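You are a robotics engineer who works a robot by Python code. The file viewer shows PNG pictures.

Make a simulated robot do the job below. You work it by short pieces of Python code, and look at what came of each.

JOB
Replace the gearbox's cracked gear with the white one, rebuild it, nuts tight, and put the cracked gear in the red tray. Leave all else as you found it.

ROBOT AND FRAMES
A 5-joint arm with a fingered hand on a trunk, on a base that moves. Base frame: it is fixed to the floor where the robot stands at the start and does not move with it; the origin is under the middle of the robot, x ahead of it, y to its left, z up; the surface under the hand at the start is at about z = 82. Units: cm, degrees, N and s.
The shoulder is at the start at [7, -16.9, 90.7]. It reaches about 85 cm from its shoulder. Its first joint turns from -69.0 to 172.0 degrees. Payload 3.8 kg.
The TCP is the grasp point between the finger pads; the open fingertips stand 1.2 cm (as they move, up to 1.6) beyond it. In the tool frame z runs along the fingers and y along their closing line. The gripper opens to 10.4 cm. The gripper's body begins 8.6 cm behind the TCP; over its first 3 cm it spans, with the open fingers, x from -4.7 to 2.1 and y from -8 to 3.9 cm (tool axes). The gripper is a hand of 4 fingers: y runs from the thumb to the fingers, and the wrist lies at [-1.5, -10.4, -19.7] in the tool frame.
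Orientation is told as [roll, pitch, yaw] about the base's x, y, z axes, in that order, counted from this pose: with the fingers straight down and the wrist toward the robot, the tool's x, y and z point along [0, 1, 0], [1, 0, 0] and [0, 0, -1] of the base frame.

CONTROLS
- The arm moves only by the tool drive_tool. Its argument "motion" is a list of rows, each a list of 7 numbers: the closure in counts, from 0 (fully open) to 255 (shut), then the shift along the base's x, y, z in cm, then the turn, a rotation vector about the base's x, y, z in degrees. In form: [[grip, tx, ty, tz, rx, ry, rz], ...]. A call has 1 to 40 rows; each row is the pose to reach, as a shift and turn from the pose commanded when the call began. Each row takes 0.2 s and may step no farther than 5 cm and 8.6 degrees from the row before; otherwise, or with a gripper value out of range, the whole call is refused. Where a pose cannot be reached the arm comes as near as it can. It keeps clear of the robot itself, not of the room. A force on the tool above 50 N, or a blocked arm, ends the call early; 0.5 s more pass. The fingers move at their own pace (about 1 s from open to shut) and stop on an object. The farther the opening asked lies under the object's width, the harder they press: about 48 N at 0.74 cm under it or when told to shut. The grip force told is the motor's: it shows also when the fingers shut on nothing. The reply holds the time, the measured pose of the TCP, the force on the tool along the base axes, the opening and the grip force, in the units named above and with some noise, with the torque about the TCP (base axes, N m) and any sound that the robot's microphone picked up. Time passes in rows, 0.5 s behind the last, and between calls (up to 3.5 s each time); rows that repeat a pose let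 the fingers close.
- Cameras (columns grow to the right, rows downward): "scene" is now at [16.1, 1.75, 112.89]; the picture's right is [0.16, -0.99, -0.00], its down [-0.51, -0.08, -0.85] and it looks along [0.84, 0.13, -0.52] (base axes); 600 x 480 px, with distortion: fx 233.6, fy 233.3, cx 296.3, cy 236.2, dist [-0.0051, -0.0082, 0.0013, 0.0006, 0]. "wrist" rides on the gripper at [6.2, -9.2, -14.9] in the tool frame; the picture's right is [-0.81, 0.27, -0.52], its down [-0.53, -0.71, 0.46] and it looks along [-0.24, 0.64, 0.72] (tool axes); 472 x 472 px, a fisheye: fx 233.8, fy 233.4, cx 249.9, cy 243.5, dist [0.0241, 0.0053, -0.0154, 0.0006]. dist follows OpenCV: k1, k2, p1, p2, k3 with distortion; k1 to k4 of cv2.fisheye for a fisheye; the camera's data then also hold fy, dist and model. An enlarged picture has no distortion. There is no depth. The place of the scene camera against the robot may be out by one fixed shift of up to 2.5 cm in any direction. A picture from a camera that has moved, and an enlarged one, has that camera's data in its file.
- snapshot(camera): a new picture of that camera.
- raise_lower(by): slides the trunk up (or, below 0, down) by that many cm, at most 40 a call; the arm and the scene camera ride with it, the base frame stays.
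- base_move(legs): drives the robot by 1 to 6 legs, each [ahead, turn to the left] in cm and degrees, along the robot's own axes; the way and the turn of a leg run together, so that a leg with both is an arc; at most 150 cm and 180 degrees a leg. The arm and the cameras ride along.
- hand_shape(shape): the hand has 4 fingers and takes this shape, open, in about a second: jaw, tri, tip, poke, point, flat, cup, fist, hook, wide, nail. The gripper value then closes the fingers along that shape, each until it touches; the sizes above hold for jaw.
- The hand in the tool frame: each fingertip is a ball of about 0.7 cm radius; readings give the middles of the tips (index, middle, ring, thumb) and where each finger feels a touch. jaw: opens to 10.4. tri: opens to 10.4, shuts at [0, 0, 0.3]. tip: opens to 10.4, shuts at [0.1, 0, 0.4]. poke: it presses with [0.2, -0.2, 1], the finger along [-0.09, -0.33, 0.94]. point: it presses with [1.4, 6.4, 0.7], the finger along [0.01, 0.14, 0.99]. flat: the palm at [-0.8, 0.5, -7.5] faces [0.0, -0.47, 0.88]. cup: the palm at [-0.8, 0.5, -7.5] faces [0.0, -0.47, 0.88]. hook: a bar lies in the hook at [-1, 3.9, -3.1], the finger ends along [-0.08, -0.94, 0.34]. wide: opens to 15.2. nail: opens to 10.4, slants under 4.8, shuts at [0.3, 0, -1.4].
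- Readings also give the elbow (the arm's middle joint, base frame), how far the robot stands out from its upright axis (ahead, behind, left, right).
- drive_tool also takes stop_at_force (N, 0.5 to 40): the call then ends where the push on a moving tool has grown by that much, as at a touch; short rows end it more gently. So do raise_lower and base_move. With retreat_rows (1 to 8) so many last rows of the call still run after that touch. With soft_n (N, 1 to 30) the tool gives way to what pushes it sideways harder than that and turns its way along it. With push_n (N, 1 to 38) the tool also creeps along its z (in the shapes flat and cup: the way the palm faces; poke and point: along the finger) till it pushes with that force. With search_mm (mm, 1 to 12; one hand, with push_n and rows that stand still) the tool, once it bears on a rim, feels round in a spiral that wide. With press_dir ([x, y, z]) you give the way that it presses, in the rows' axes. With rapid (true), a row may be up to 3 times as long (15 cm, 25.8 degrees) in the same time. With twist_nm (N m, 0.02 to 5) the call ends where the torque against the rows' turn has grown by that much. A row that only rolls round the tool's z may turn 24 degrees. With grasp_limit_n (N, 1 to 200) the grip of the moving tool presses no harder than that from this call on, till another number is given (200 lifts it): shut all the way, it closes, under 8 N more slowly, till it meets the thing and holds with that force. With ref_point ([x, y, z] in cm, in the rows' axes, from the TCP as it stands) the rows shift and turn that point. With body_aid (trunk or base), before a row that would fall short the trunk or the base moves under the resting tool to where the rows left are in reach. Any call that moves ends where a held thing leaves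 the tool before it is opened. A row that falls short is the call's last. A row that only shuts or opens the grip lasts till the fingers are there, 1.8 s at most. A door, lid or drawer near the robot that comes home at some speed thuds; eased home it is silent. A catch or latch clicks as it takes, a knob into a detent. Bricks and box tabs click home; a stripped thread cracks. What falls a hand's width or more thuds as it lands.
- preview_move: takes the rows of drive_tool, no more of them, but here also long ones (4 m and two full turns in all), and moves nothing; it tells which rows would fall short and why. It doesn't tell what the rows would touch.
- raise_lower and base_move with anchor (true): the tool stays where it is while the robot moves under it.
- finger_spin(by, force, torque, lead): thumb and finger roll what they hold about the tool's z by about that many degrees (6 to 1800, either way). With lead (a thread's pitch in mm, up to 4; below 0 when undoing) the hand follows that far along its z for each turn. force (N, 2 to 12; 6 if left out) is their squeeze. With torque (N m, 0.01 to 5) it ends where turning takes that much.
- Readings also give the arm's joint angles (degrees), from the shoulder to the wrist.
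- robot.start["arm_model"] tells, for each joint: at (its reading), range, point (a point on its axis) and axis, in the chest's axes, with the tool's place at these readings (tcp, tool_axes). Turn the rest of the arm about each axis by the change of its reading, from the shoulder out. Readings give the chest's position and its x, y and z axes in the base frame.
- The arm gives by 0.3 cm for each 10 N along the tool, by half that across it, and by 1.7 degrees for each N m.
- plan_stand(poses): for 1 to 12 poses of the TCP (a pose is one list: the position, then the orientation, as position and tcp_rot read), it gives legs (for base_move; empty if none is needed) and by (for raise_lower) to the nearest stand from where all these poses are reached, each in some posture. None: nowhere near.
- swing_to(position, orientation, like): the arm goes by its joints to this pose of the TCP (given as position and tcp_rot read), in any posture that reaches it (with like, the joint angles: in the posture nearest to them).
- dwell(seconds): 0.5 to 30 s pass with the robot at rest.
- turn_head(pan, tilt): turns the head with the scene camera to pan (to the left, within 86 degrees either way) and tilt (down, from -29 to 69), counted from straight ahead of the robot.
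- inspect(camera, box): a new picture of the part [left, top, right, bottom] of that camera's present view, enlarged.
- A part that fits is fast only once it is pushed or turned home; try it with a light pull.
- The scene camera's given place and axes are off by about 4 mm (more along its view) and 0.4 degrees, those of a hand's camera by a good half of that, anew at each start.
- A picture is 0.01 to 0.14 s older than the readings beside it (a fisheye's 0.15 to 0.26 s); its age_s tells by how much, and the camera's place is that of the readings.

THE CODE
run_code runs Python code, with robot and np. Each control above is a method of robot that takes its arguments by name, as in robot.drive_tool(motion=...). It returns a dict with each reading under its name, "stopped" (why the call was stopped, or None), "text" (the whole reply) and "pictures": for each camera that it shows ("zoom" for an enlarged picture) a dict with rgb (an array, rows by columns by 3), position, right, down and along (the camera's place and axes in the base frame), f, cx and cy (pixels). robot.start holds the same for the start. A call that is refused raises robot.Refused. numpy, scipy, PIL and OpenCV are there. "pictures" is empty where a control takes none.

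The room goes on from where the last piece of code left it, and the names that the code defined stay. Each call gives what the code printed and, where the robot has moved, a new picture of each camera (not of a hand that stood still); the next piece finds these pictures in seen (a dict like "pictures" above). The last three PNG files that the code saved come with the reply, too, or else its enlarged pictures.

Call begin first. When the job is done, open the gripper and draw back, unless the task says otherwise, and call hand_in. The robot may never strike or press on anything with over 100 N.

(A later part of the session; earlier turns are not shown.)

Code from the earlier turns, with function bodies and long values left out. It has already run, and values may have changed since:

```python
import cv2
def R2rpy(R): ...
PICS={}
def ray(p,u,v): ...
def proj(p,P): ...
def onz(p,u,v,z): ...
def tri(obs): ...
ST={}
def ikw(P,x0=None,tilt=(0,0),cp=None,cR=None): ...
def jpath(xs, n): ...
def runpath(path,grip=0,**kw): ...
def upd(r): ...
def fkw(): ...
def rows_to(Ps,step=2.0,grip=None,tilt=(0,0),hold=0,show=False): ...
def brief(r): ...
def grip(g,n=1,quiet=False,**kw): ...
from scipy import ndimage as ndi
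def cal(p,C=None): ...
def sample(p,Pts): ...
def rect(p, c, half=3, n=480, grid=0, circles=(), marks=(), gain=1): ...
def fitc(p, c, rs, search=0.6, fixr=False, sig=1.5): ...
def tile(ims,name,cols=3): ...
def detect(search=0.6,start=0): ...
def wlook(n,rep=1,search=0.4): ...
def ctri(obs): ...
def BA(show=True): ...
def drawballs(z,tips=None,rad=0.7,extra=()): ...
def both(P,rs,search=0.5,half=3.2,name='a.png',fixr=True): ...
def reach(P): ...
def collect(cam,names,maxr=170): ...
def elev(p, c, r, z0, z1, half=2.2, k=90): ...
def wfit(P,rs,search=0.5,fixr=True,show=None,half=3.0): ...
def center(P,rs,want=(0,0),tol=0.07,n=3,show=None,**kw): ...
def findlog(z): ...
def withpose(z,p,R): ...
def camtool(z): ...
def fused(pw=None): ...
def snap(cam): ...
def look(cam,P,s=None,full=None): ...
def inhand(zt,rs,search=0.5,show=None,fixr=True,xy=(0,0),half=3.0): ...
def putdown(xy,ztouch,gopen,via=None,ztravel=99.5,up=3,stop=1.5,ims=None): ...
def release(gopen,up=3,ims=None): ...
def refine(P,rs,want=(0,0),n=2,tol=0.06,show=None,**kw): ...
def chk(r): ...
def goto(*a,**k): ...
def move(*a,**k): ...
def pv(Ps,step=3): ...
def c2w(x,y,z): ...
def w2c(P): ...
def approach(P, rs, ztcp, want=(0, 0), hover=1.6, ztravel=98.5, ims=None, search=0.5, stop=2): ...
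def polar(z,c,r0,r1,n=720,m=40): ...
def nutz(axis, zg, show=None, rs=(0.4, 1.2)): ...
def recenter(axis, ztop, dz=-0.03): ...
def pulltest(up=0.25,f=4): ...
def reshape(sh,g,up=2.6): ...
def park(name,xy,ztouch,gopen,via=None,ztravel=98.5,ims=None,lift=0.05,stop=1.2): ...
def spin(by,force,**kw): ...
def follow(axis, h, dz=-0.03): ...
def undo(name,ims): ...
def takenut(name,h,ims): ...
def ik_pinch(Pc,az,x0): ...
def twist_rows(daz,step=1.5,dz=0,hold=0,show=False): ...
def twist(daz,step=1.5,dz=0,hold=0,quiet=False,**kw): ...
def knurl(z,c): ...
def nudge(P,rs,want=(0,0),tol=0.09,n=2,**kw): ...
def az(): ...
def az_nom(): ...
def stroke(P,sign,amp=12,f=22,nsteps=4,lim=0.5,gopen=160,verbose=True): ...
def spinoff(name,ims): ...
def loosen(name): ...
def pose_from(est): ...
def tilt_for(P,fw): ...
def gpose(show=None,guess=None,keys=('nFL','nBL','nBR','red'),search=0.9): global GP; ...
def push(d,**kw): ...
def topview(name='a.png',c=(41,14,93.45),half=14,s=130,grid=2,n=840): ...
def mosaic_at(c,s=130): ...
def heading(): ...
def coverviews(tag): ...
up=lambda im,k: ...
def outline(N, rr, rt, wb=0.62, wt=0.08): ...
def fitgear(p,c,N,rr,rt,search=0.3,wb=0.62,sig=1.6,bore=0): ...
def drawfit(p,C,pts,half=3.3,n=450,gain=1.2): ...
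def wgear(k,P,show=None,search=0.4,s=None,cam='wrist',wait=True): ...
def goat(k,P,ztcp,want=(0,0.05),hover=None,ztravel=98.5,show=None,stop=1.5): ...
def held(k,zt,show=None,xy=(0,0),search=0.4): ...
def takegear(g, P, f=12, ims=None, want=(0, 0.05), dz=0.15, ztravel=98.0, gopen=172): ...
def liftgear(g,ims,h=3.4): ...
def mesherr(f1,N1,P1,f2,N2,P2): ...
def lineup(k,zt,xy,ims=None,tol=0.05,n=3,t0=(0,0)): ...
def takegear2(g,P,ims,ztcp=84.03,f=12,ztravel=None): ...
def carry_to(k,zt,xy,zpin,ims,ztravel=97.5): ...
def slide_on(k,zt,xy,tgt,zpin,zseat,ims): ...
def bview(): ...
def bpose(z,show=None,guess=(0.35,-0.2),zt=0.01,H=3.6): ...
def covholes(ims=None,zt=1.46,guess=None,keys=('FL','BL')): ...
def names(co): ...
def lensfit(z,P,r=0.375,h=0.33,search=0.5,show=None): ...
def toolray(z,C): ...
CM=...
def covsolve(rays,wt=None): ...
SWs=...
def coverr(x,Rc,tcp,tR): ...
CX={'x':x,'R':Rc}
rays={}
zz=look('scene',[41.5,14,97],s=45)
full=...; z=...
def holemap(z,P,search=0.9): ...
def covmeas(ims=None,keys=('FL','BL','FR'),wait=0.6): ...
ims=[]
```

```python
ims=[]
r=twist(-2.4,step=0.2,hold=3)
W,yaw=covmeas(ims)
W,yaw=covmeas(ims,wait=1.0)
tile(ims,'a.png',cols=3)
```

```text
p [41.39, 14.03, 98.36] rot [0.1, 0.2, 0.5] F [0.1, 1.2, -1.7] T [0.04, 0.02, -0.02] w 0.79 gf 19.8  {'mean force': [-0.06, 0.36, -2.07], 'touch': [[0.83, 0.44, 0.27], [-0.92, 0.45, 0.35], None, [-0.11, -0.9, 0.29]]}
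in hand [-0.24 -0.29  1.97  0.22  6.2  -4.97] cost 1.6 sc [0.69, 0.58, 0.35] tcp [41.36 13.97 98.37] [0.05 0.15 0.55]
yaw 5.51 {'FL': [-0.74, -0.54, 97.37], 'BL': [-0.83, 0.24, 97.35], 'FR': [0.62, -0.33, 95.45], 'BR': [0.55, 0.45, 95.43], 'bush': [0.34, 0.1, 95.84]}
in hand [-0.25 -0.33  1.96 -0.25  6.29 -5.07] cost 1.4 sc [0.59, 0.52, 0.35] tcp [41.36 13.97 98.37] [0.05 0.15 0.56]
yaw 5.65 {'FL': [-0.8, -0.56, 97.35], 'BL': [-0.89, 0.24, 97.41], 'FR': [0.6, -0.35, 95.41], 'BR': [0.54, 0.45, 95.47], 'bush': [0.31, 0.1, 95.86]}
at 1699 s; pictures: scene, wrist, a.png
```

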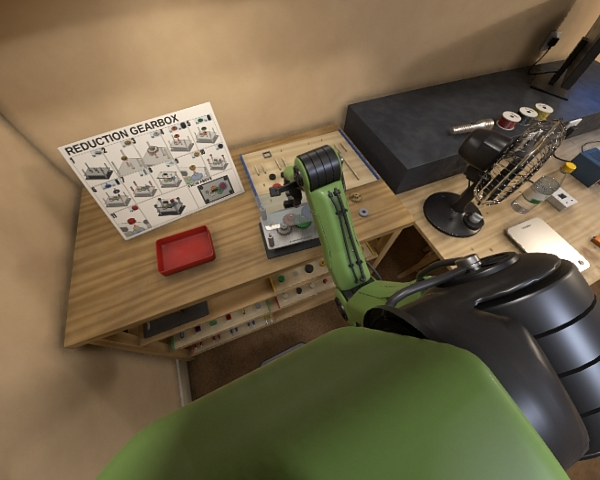

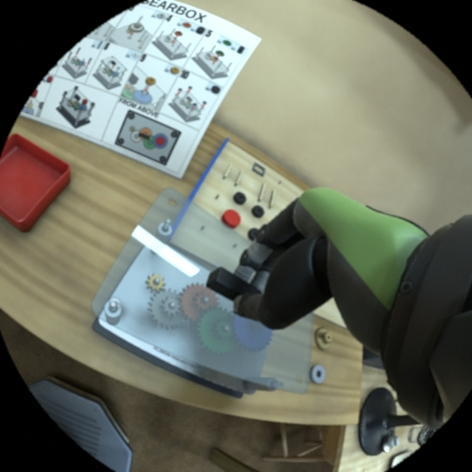

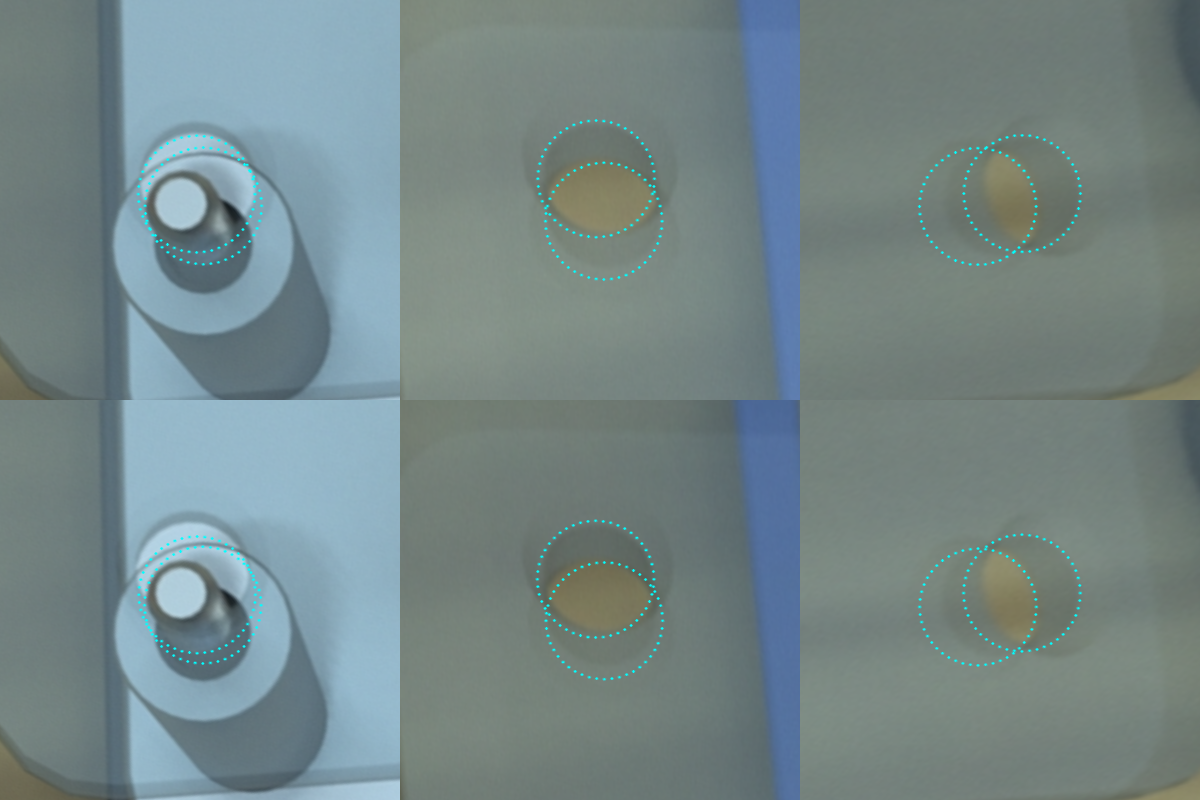

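```python
ims=[]
def bushoff(W):
    n=np.cross(W['BL']-W['FL'],W['FL']-W['FR']); n/=np.linalg.norm(n); n*=np.sign(n[2])
    b=W['bush']-0.6*n; return np.r_[b[:2]-SWs['bush'],b[2]]
o=bushoff(W); print(o)
r=move([-o[0],-o[1],-0.25],step=0.1,tilt=(0,0),stop_at_force=2.5)
W,yaw=covmeas(ims,wait=0.5); o=bushoff(W); print('bush bottom',o)
if np.linalg.norm(o[:2])>0.1:
    r=move([-o[0],-o[1],0],step=0.1,tilt=(0,0)); W,yaw=covmeas(None,wait=0.5); o=bushoff(W); print('bush bottom',o)
if np.linalg.norm(o[:2])<0.16:
    r=move([-o[0]*0.7,-o[1]*0.7,94.0-o[2]],step=0.1,tilt=(0,0),stop_at_force=2.2)
    r=upd(robot.dwell(seconds=0.6)); brief(r)
    W,yaw=covmeas(ims,wait=0); o=bushoff(W); print('bush bottom',o)
z=look('wrist',W['bush']); ims.append(z['rgb'])
tile(ims,'a.png',cols=4)
```

```text
[ 0.31  0.16 95.26]
p [41.19, 13.75, 98.16] rot [-0.1, 0.2, 0.6] F [-0.7, -0.1, -2.2] T [0.0, 0.01, 0.02] w 0.83 gf 19.9  {'touch': [[0.81, 0.4, 0.26], [-0.89, 0.49, 0.37], None, [-0.01, -0.89, 0.3]]}
in hand [-0.22 -0.28  1.97 -0.25  4.84  1.05] cost 1.0 sc [0.39, 0.56, 0.52] tcp [41.06 13.73 98.16] [-0.08  0.2   0.55]
yaw -0.50 {'FL': [-0.14, -0.17, 96.92], 'BL': [-0.18, -0.44, 96.92], 'FR': [-0.61, -0.09, 95.46], 'BR': [-0.63, -0.36, 95.46], 'bush': [-0.48, -0.23, 95.77]}
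bush bottom [-0.48 -0.18 95.17]
p [41.59, 14.02, 98.14] rot [0.2, -0.3, 0.5] F [-0.1, 0.0, -1.6] T [0.03, 0.01, 0.0] w 0.79 gf 19.4  {'touch': [[0.94, 0.42, 0.35], [-0.9, 0.49, 0.39], None, [0.04, -0.87, 0.33]]}
in hand [-0.12 -0.25  2.01  0.4   5.73 -1.36] cost 2.1 sc [0.69, 0.55, 0.4] tcp [41.54 13.95 98.1 ] [ 0.16 -0.2   0.51]
yaw 1.88 {'FL': [0.03, -0.07, 97.0], 'BL': [-0.02, 0.08, 96.98], 'FR': [0.28, 0.05, 95.2], 'BR': [0.25, 0.2, 95.18], 'bush': [0.25, 0.14, 95.57]}
bush bottom [ 0.25  0.2  94.97]
at 1702 s; pictures: scene, wrist, a.png
```

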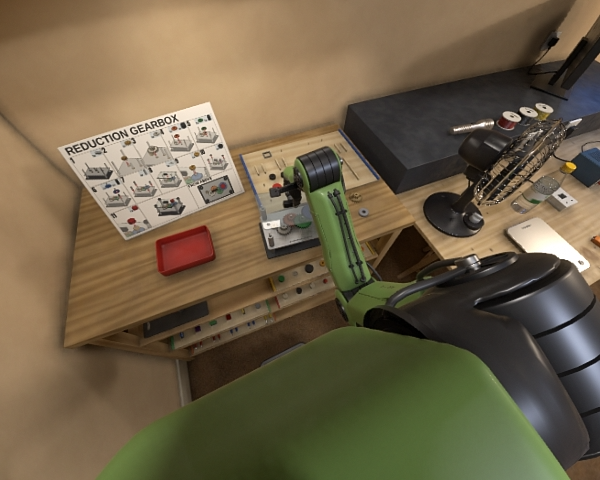

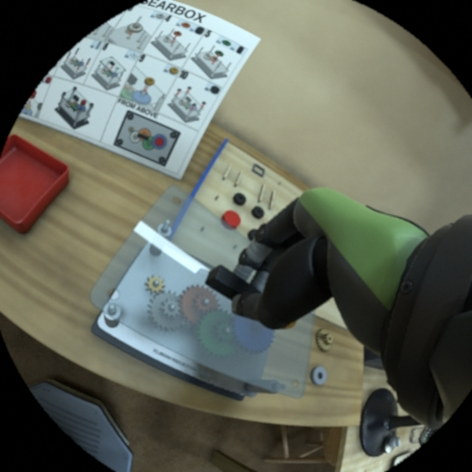

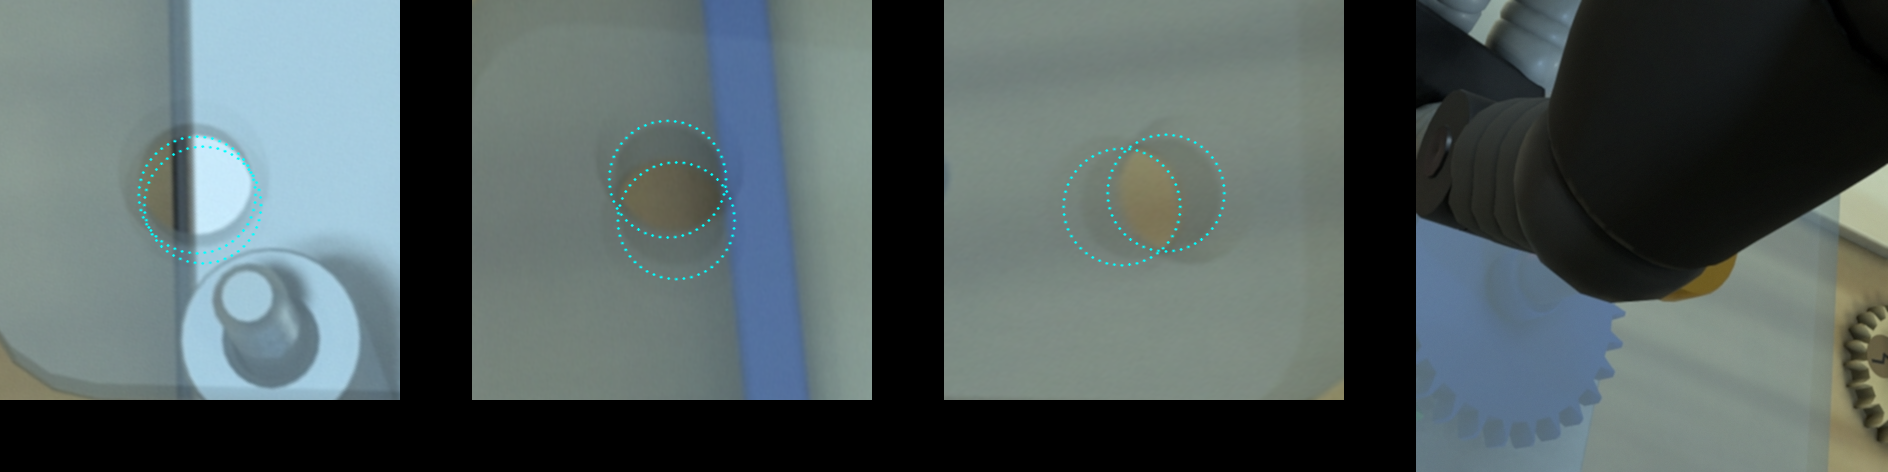

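```python
ims=[]
def bushview(W):
    full=snap('wrist'); z=look('wrist',W['bush']+[-0.5,-0.3,0.8],s=50,full=full)
    return rect(z,W['bush']+[0,0,0.95],half=2.2,n=400,circles=[(W['bush'][0],W['bush'][1]-0.1,1.37)],gain=1.3)
ims.append(bushview(W))
for i in range(3):
    o=bushoff(W)
    r=move([-o[0]*0.7,-o[1]*0.7,-0.25],step=0.1,tilt=(0,0),stop_at_force=2.5,quiet=True)
    r=upd(robot.dwell(seconds=0.6)); brief(r)
    W,yaw=covmeas(None,wait=0); o=bushoff(W); print('bush bottom',o)
    ims.append(bushview(W))
    if np.linalg.norm(o[:2])>0.3: break
tile(ims,'a.png',cols=4)
```

```text
p [41.37, 13.92, 97.9] rot [0.1, -0.3, 0.5] F [0.2, -0.7, -2.8] T [0.04, 0.0, 0.01] w 0.79 gf 20.2  {'mean force': [-0.32, -0.08, -2.03], 'touch': [[0.96, 0.46, 0.28], [-0.93, 0.5, 0.41], None, [0.08, -0.92, 0.3]]}
in hand [-0.11 -0.26  1.99  0.27  5.68 -1.34] cost 1.7 sc [0.61, 0.53, 0.4] tcp [41.4  13.94 97.87] [ 0.19 -0.26  0.49]
yaw 1.84 {'FL': [-0.12, -0.07, 96.78], 'BL': [-0.17, 0.07, 96.79], 'FR': [0.12, 0.05, 94.98], 'BR': [0.09, 0.19, 94.99], 'bush': [0.1, 0.14, 95.36]}
bush bottom [ 0.09  0.2  94.77]
p [41.39, 13.67, 97.68] rot [-0.3, 0.4, 0.5] F [-0.9, 0.1, -1.9] T [0.04, -0.01, 0.0] w 0.79 gf 19.8  {'mean force': [-0.12, -0.11, -1.69], 'touch': [[0.9, 0.39, 0.26], [-0.88, 0.47, 0.39], None, [0.09, -0.83, 0.36]]}
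in hand [-0.11 -0.22  2.03  0.94  5.84 -1.23] cost 4.4 sc [0.5, 0.5, 0.37] tcp [41.35 13.72 97.67] [-0.18  0.37  0.48]
yaw 1.62 {'FL': [-0.12, -0.29, 96.62], 'BL': [-0.17, -0.17, 96.4], 'FR': [0.05, -0.18, 94.87], 'BR': [0.03, -0.05, 94.66], 'bush': [0.04, -0.1, 95.12]}
bush bottom [ 0.03 -0.04 94.52]
p [41.4, 13.76, 97.34] rot [0.0, 0.0, 0.5] F [-0.2, 0.0, -1.7] T [0.04, 0.01, 0.01] w 0.79 gf 19.7  {'mean force': [0.29, 0.01, -2.18], 'touch': [[0.83, 0.4, 0.31], [-0.91, 0.48, 0.39], None, [0.07, -0.92, 0.25]]}
in hand [-0.14 -0.26  2.01  0.6   6.07 -1.43] cost 2.8 sc [0.45, 0.52, 0.37] tcp [41.36 13.76 97.35] [-0.08 -0.07  0.48]
yaw 1.89 {'FL': [-0.17, -0.29, 96.3], 'BL': [-0.22, -0.14, 96.22], 'FR': [0.09, -0.17, 94.47], 'BR': [0.06, -0.01, 94.39], 'bush': [0.06, -0.08, 94.81]}
bush bottom [ 0.05 -0.01 94.21]
at 1707 s; pictures: scene, wrist, a.png
```

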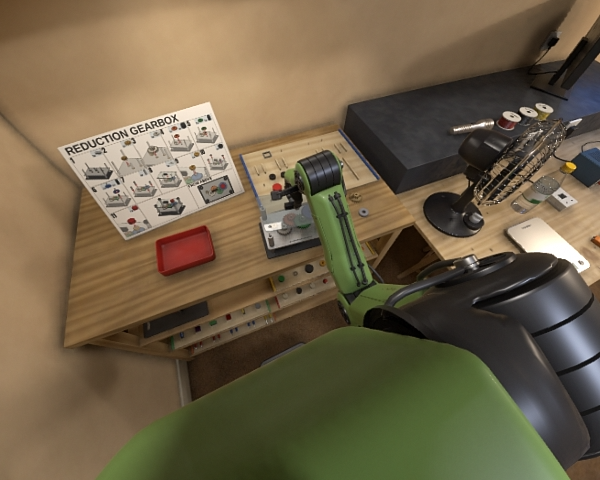

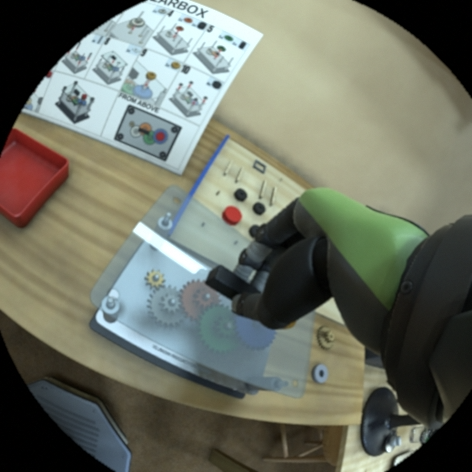

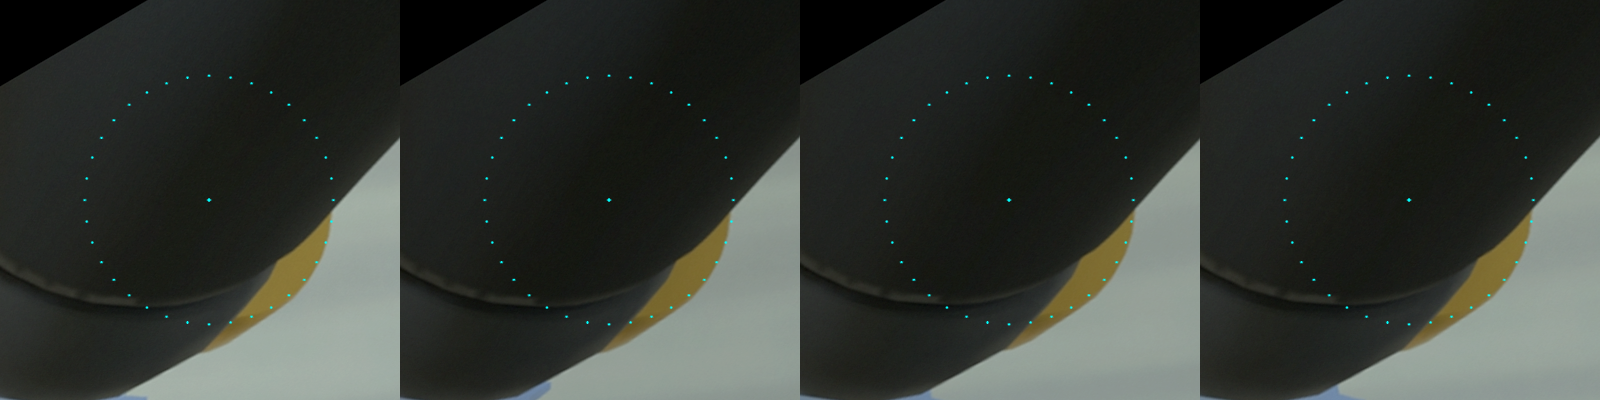

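```python
ims=[]
for i in range(4):
    o=(W['FR'][:2]-SWs['FR']+W['BR'][:2]-SWs['BR'])/2
    r=move([-o[0]*0.5,-o[1]*0.5,-0.35],step=0.1,tilt=(0,0),stop_at_force=2.5,quiet=True); st=r['stopped']
    r=upd(robot.dwell(seconds=0.6)); brief(r)
    W,yaw=covmeas(ims if i==3 else None,wait=0)
    ims.append(bushview(W))
    if st or r['mean force'][2]>-0.9: print('touch',st); break
z=look('wrist',[*SWs['FR'],93.5],s=50); ims.append(cv2.resize(z['rgb'],(400,400)))
tile(ims,'a.png',cols=4)
```

```text
p [41.26, 13.84, 97.03] rot [0.1, 0.0, 0.6] F [-0.1, 0.5, -2.1] T [0.03, -0.01, 0.05] w 0.85 gf 19.9  {'mean force': [-0.14, 0.09, -1.65], 'touch': [[0.83, 0.44, 0.35], [-0.83, 0.58, 0.49], None, [0.14, -0.9, 0.25]]}
in hand [-0.14 -0.23  2.01  0.16  4.96  0.4 ] cost 1.3 sc [0.56, 0.49, 0.37] tcp [41.26 13.76 96.98] [ 0.01 -0.08  0.58]
yaw 0.19 {'FL': [0.02, -0.12, 95.74], 'BL': [-0.02, -0.27, 95.73], 'FR': [-0.25, -0.04, 94.22], 'BR': [-0.27, -0.18, 94.2], 'bush': [-0.16, -0.11, 94.53]}
p [41.35, 13.75, 96.65] rot [0.2, 0.4, 0.2] F [0.5, 0.6, -2.0] T [0.02, -0.04, 0.01] w 0.79 gf 20.3  {'mean force': [0.24, 0.32, -1.84], 'touch': [[0.87, 0.48, 0.44], [-0.79, 0.5, 0.45], None, [0.09, -0.94, 0.36]]}
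in hand [-0.17 -0.19  2.    0.8   3.4   0.16] cost 3.2 sc [0.54, 0.46, 0.39] tcp [41.3  13.78 96.66] [0.17 0.45 0.22]
yaw 0.00 {'FL': [0.1, -0.09, 95.32], 'BL': [0.06, -0.26, 95.1], 'FR': [-0.22, -0.04, 94.22], 'BR': [-0.24, -0.2, 94.0], 'bush': [-0.12, -0.12, 94.33]}
p [41.54, 13.88, 96.44] rot [-0.1, -0.3, 0.8] F [-0.4, 2.1, -1.6] T [-0.03, -0.03, 0.02] w 0.8 gf 19.9  {'mean force': [-0.49, 1.37, -0.96], 'touch': [[0.84, 0.44, 0.41], [-0.82, 0.52, 0.49], None, [0.12, -0.86, 0.32]]}
in hand [-0.18 -0.21  1.98  0.46  1.93  0.51] cost 1.5 sc [0.58, 0.49, 0.42] tcp [41.48 13.86 96.37] [-0.09 -0.31  0.85]
yaw 0.34 {'FL': [0.24, -0.05, 94.69], 'BL': [0.2, -0.17, 94.66], 'FR': [0.03, -0.02, 94.12], 'BR': [0.01, -0.14, 94.09], 'bush': [0.1, -0.06, 94.22]}
p [41.57, 13.85, 95.96] rot [-0.1, -0.1, 1.0] F [-1.0, 2.5, -0.6] T [-0.04, -0.05, 0.04] w 0.79 gf 19.9  {'mean force': [-0.7, 1.99, -0.84], 'touch': [[0.86, 0.58, 0.43], [-0.82, 0.61, 0.45], None, [-0.02, -0.88, 0.27]]}
in hand [-0.28 -0.21  1.95 -0.02  0.15  0.2 ] cost 0.1 sc [0.52, 0.44, 0.45] tcp [41.48 13.87 95.99] [-0.11 -0.03  0.96]
yaw 0.76 {'FL': [0.18, -0.17, 94.04], 'BL': [0.13, -0.22, 94.04], 'FR': [0.09, -0.15, 94.02], 'BR': [0.07, -0.19, 94.03], 'bush': [0.14, -0.15, 94.03]}
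touch None
at 1714 s; pictures: scene, wrist, a.png
```

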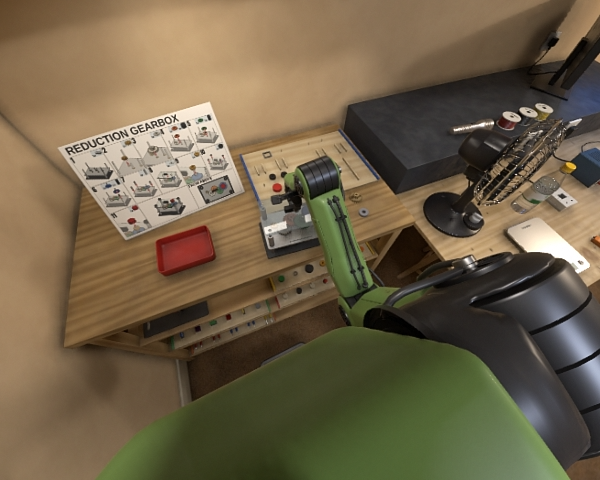

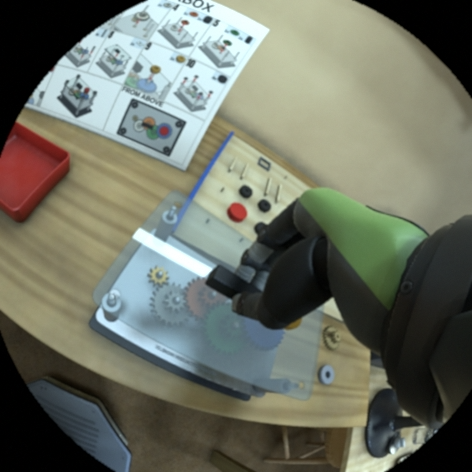

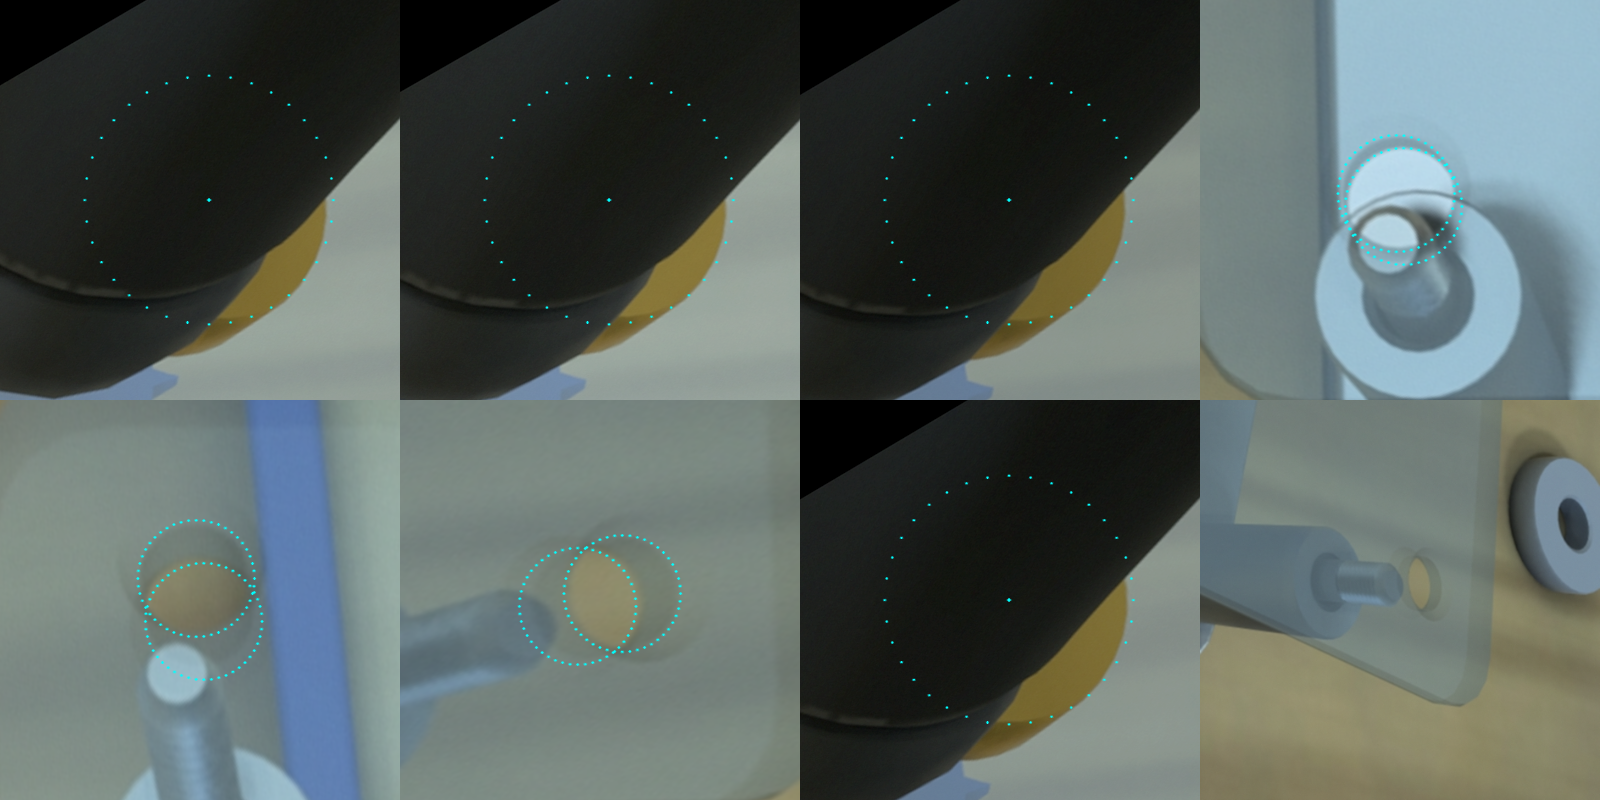

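```python
ims=[]
r=move([-0.11,0.17,0],step=0.1,tilt=(0,0),quiet=True)
r=upd(robot.dwell(seconds=0.6)); brief(r); W,yaw=covmeas(None,wait=0)
for i in range(3):
    o=np.mean([W[k][:2]-SWs[k] for k in ('FL','BL','FR','BR')],0)
    r=move([-o[0]*0.5,-o[1]*0.5,-0.3],step=0.1,tilt=(0,0),stop_at_force=2.5,quiet=True); st=r['stopped']
    r=upd(robot.dwell(seconds=0.6)); brief(r)
    im_=[]; W,yaw=covmeas(im_,wait=0); ims+=im_+[bushview(W)]
    if st or r['mean force'][2]>-0.3: print('touch',st); break
tile(ims,'a.png',cols=4)
```

```text
p [41.32, 13.99, 95.91] rot [0.2, 0.2, 0.9] F [-0.2, -0.9, -1.8] T [-0.02, -0.01, 0.01] w 0.76 gf 19.4  {'mean force': [0.16, -0.52, -2.26], 'touch': [[0.79, 0.51, 0.43], [-0.83, 0.49, 0.39], None, [0.06, -0.91, 0.26]]}
in hand [-0.37 -0.4   1.83  0.16  4.89 -1.46] cost 1.7 sc [0.65, 0.54, 0.26] tcp [41.32 13.95 95.93] [0.15 0.19 0.94]
yaw 2.38 {'FL': [-0.44, -0.36, 94.9], 'BL': [-0.49, -0.12, 94.85], 'FR': [-0.03, -0.25, 93.35], 'BR': [-0.06, -0.01, 93.3], 'bush': [-0.09, -0.11, 93.65]}
p [41.45, 14.08, 95.59] rot [-0.2, -0.1, 1.8] F [-1.0, -1.9, -2.8] T [-0.02, 0.04, -0.03] w 0.73 gf 19.6  {'mean force': [-1.27, -1.49, -1.99], 'touch': [[0.78, 0.52, 0.35], [-0.75, 0.47, 0.47], None, [-0.01, -0.92, 0.31]]}
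in hand [-0.43 -0.45  1.74 -0.11  3.   -0.67] cost 2.3 sc [0.6, 0.34, 0.28] tcp [41.46 14.09 95.63] [-0.13 -0.22  1.76]
yaw 2.45 {'FL': [-0.33, -0.28, 94.3], 'BL': [-0.38, -0.03, 94.36], 'FR': [0.1, -0.22, 93.42], 'BR': [0.07, 0.03, 93.48], 'bush': [0.03, -0.06, 93.64]}
p [41.44, 14.02, 95.5] rot [0.0, 0.2, 1.7] F [-1.7, -2.9, -0.7] T [-0.01, 0.02, 0.01] w 0.73 gf 20.1  {'mean force': [-1.5, -2.51, -0.26], 'touch': [[0.82, 0.48, 0.43], [-0.8, 0.55, 0.41], None, [-0.08, -0.98, 0.29]]}
in hand [-0.45 -0.41  1.88  0.07  3.32 -0.6 ] cost 0.6 sc [0.61, 0.33, 0.25] tcp [41.46 14.06 95.43] [-0.03  0.19  1.65]
yaw 2.24 {'FL': [-0.27, -0.32, 94.08], 'BL': [-0.32, -0.1, 94.04], 'FR': [0.1, -0.25, 93.07], 'BR': [0.07, -0.04, 93.03], 'bush': [0.05, -0.12, 93.26]}
touch None
at 1719 s; pictures: scene, wrist, a.png
```

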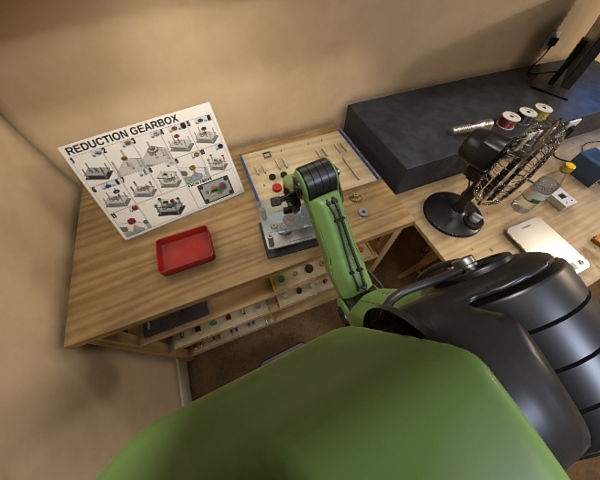

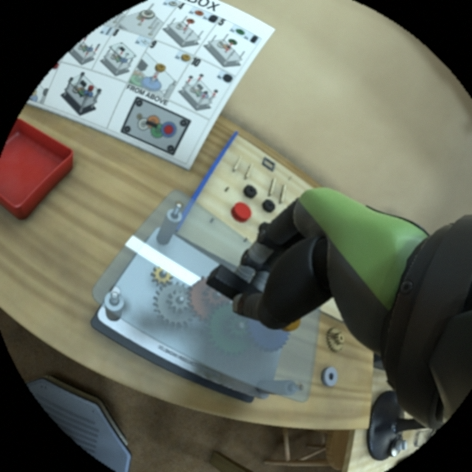

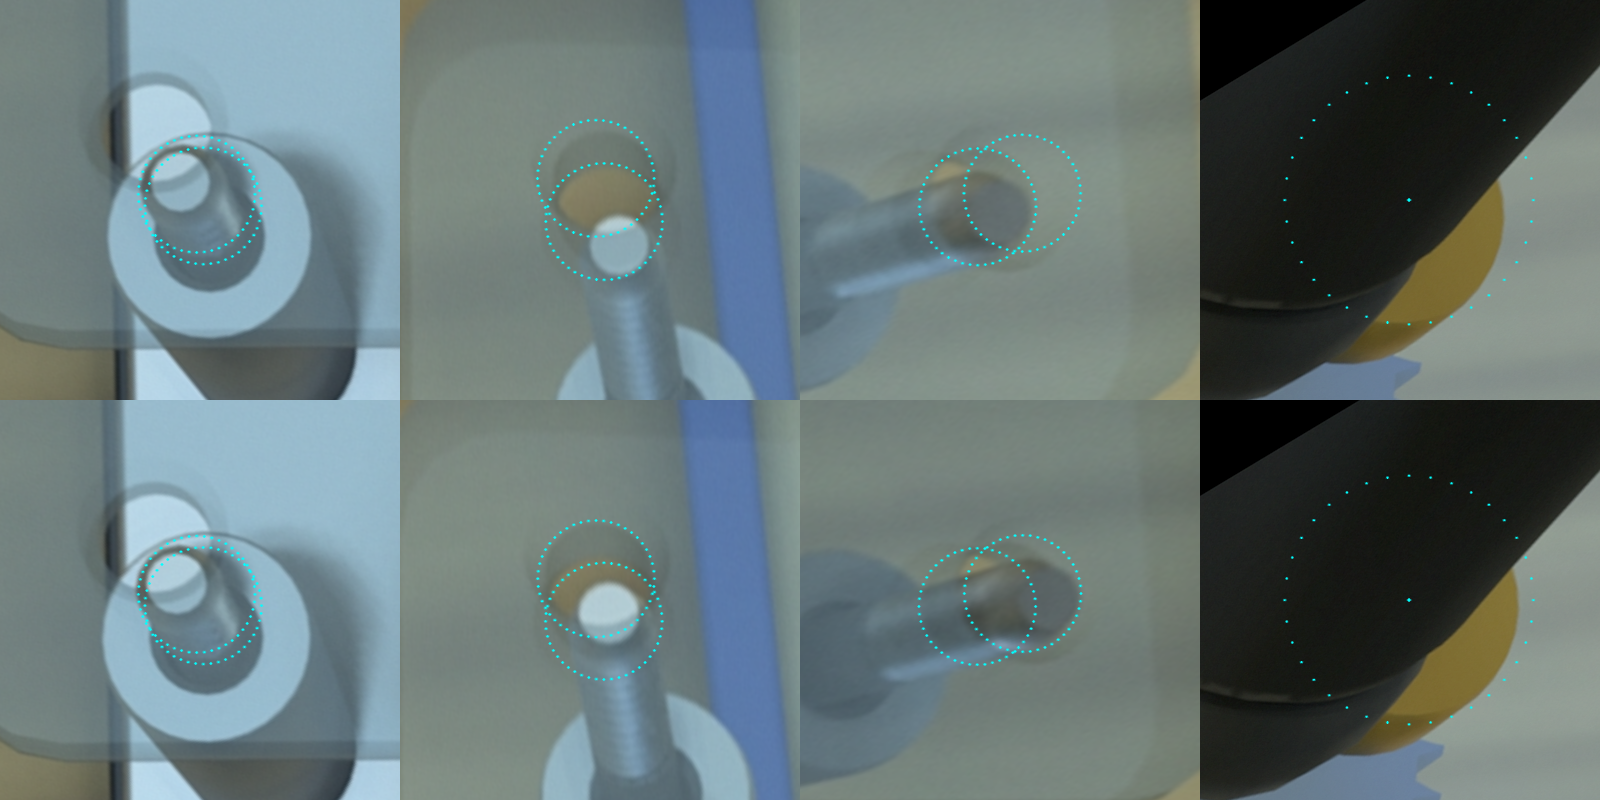

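```python
ims=[]
def mforce(s=0.8):
    r=upd(robot.dwell(seconds=s)); return np.array(r['mean force'])
def holeviews(zc):
    full=snap('wrist'); out=[]
    for k in ('FL','BL','FR'):
        P=[*SWs[k],zc]; out.append(rect(look('wrist',P,s=60,full=full),P,half=1.3,n=400,marks=[SWs[k]]))
    return out
F=mforce()
for i in range(4):
    d=np.clip(F[:2]/16*0.9,-0.15,0.15)
    r=move([[d[0],d[1],0],[d[0],d[1],-0.3]],step=0.1,tilt=(0,0),stop_at_force=3,quiet=True); st=r['stopped']
    F=mforce(); p=fused()[0]; print(p,F,ST['r']['ft_torque'],st and 'stop')
    if i in(1,3) or F[2]>0.5: ims+=holeviews(p[2]-1.92)
    if F[2]>0.5: break
tile(ims,'a.png',cols=3)
```

```text
[41.53 13.97 95.06] [-0.39 -0.28 -1.47] [-0.01, -0.02, -0.04] None
[41.4  14.02 94.79] [-0.96  1.43 -1.61] [-0.04, -0.04, -0.03] None
[41.39 14.07 94.55] [-0.52 -1.23 -1.33] [-0.07, -0.01, -0.04] None
[41.42 14.12 94.26] [-0.66 -0.11 -0.38] [-0.05, -0.07, -0.03] None
at 1728 s; pictures: scene, wrist, a.png
```

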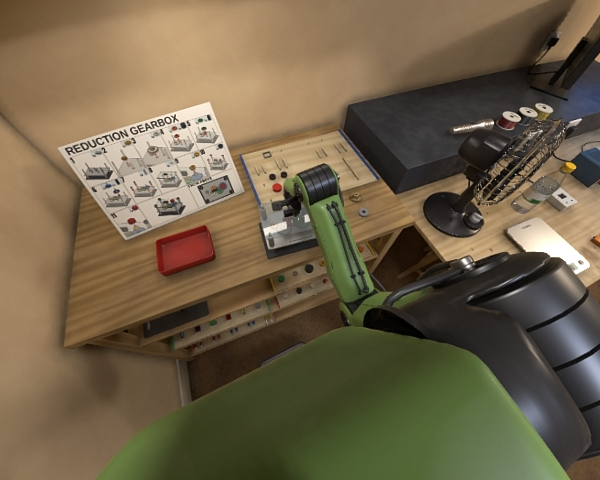

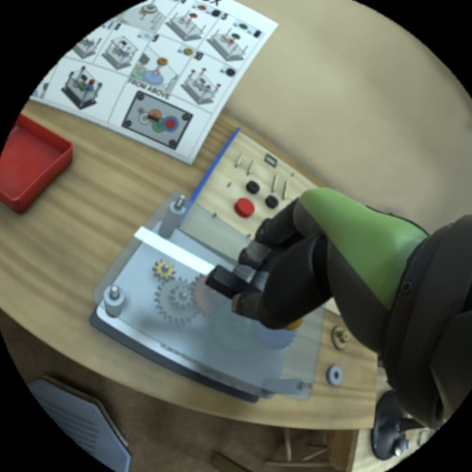

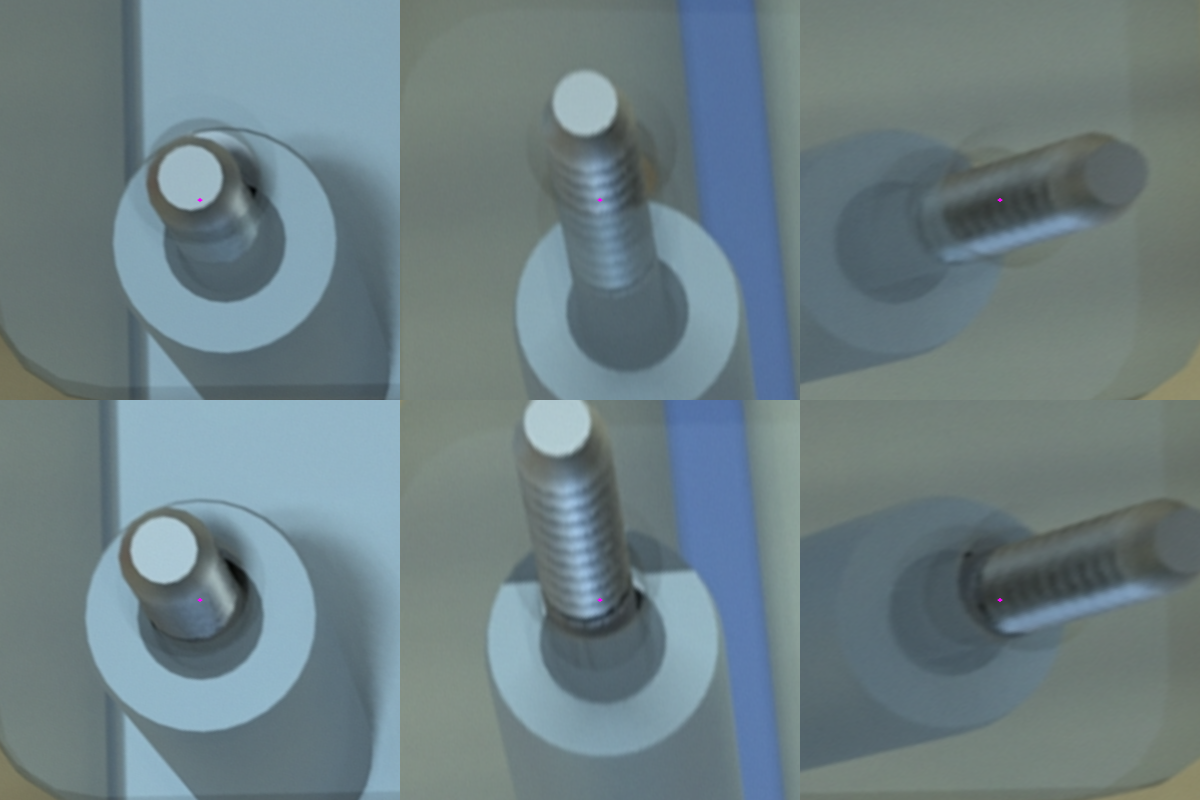

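```python
ims=[]
r=move([-0.04,0,-0.35],step=0.05,tilt=(0,0),stop_at_force=3); F=mforce(); print(fused()[0],F)
ims+=holeviews(92.3)
r=move([0,0,0.1],quiet=True,tilt=(0,0))
grip(178,n=2)
r=move([0,0,4.5],step=0.5,tilt=(0,0),stop_at_force=3)
r=goto([[43,-3,99]],step=2,quiet=True); upd(robot.dwell(seconds=0.5))
z=look('wrist',[41.95,8.6,93.3]); ims.append(z['rgb'])
z=look('wrist',[46.3,5.0,93]); ims.append(z['rgb'])
tile(ims,'a.png',cols=3)
r=goto([[56,-8,99]],step=2,quiet=True); upd(robot.dwell(seconds=0.5))
p=mosaic_at([41,14,92],s=100); PICS['covered']=p
ims=[rect(p,[41,14,92.55],half=11,n=900)]
ims.append(rect(PICS['ov6'],[41,14,92.55],half=11,n=900))
tile(ims,'b.png',cols=2)
```

```text
p [41.27, 14.03, 94.22] rot [0.0, -0.1, 1.8] F [-1.6, 0.1, 0.1] T [-0.03, -0.08, 0.08] w 0.6 gf 19.6 STOP:stopped in row 5: the force on the tool changed by as much as was asked; the commanded pose now lies on the row's line, as far along as the tool got {'touch': [[0.79, 0.58, 0.32], [-1.15, 0.48, 0.88], None, [-0.02, -0.88, 0.27]], 'stopped in row 5': "the force on the tool changed by as much as was asked; the commanded pose now lies on the row's line, as far along as the tool got"}
[41.31 14.07 94.22] [-1.32  0.51  0.04]
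p [41.48, 14.11, 94.27] rot [0.0, -0.3, 1.7] F [-0.3, -0.7, -0.4] T [-0.01, -0.01, 0.01] w 3.16 gf 0.0  {'mean force': [-0.29, 0.32, -0.3]}
p [41.37, 14.05, 98.75] rot [-0.1, 0.1, 1.0] F [-0.9, 0.0, 0.2] T [0.01, 0.0, -0.03] w 3.19 gf 0.1
at 1740 s; pictures: scene, wrist, a.png, b.png
```

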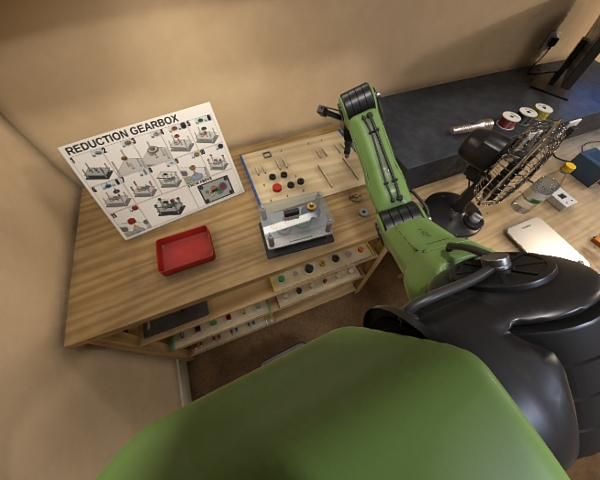

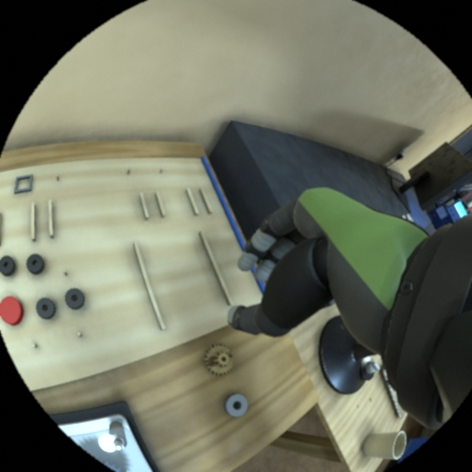

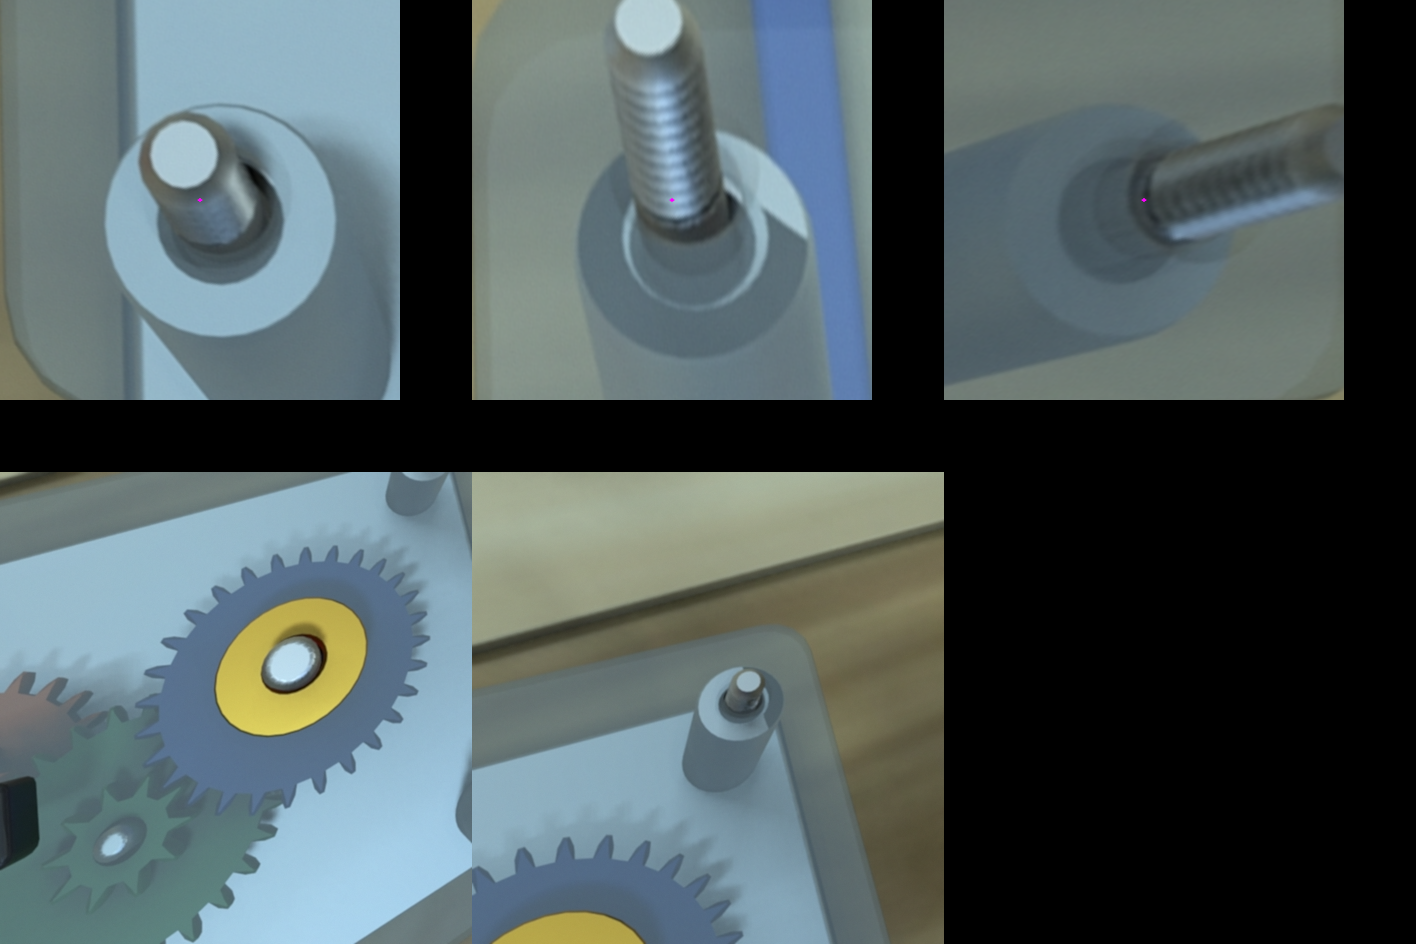

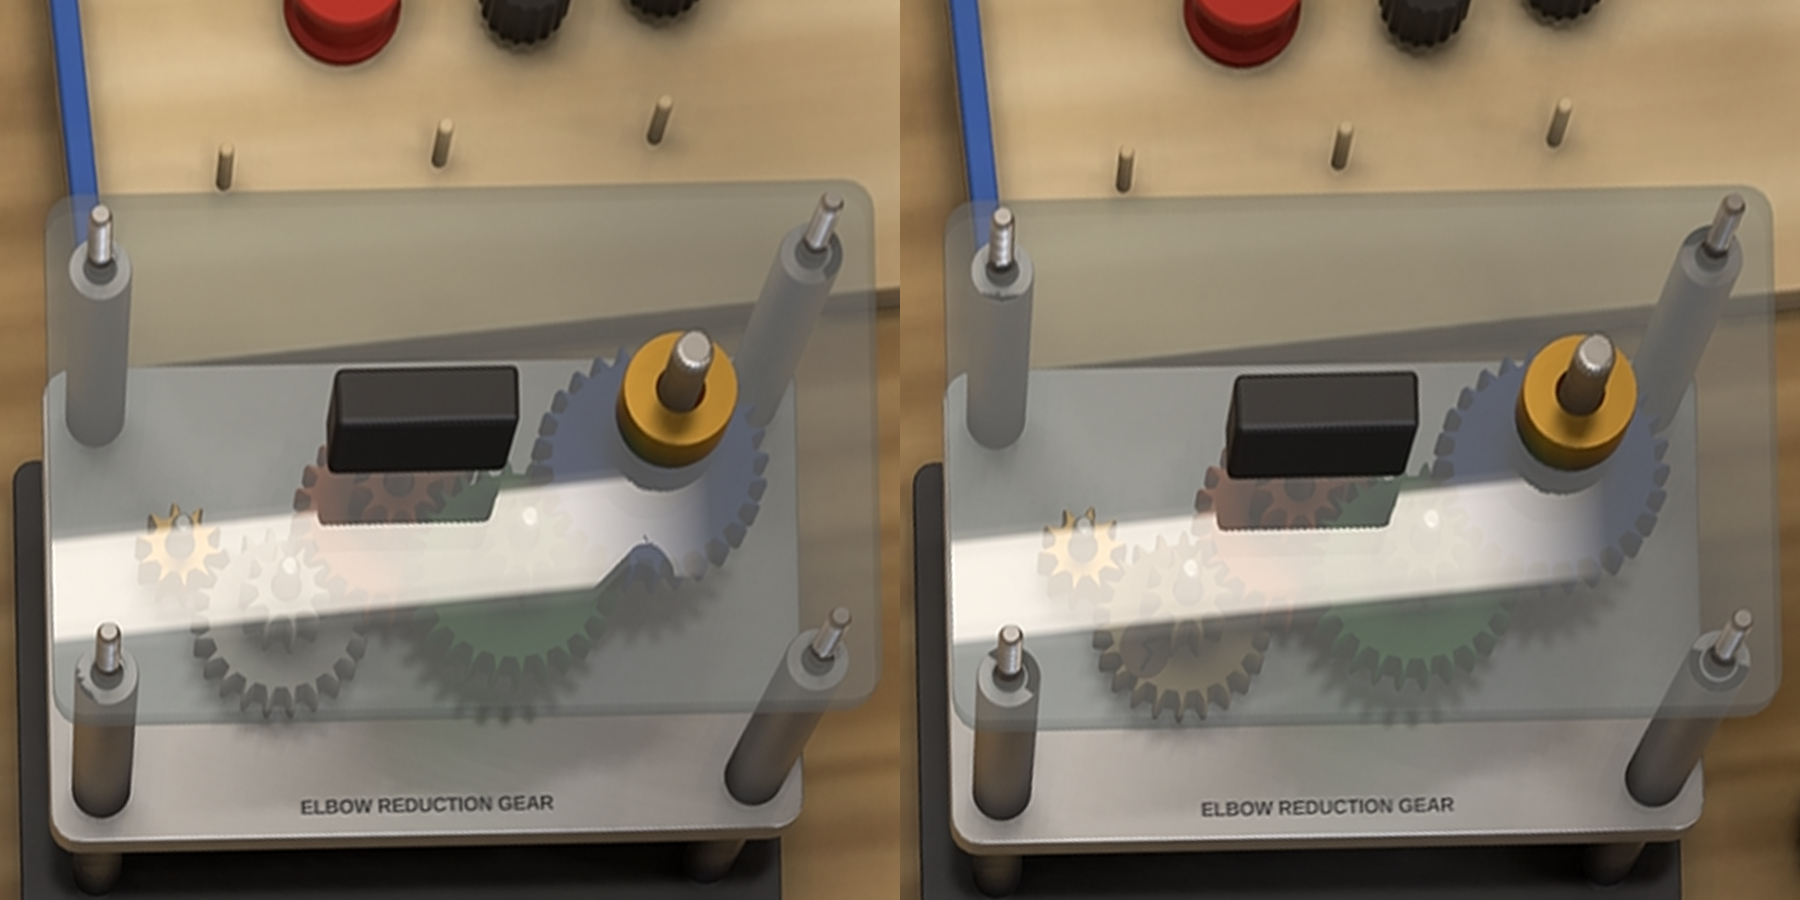

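```python
r=upd(robot.base_move(legs=[[0,3]])); brief(r); print(r['robot x, y, heading'])
grip(166,quiet=True)
r=goto([[62,5,97]],step=2,quiet=True); upd(robot.dwell(seconds=0.5))
NP={'a':(61.38,5.94),'b':(60.73,10.16),'c':(66.6,11.15),'d':(66.6,15.6)}
ims=[]; full=snap('wrist')
for k,v in NP.items():
    P=np.array([*v,84.35]); z=look('wrist',P,full=full,s=70); c,r_,s=fitc(z,P,[0.4,1.2],search=0.6,fixr=True); print(k,c,round(s,2)); NP[k]=c
    ims.append(rect(z,P,half=2.2,n=400,circles=[(c[0],c[1],1.2),(c[0],c[1],0.4)],gain=1.5))
tile(ims,'a.png',cols=4)
for k in ('FL','BL','BR','FR'):
    print(k,pv([[*SWs[k],98],[*SWs[k],93.9]]))
```

```text
p [57.53, -4.52, 99.13] rot [0.0, 0.0, -38.6] F [-0.4, 0.4, -0.6] T [0.03, 0.0, -0.01] w 3.19 gf 0.0  
[-10.39, 24.78, 12.5]
a [61.45  6.17 84.35] 0.52
b [60.69 10.18 84.35] 0.61
c [66.51 11.36 84.35] 0.63
d [66.61 15.81 84.35] 0.62
FL every row is in reach
BL every row is in reach
BR every row is in reach
FR every row is in reach
at 1744 s; pictures: scene, wrist, a.png
```

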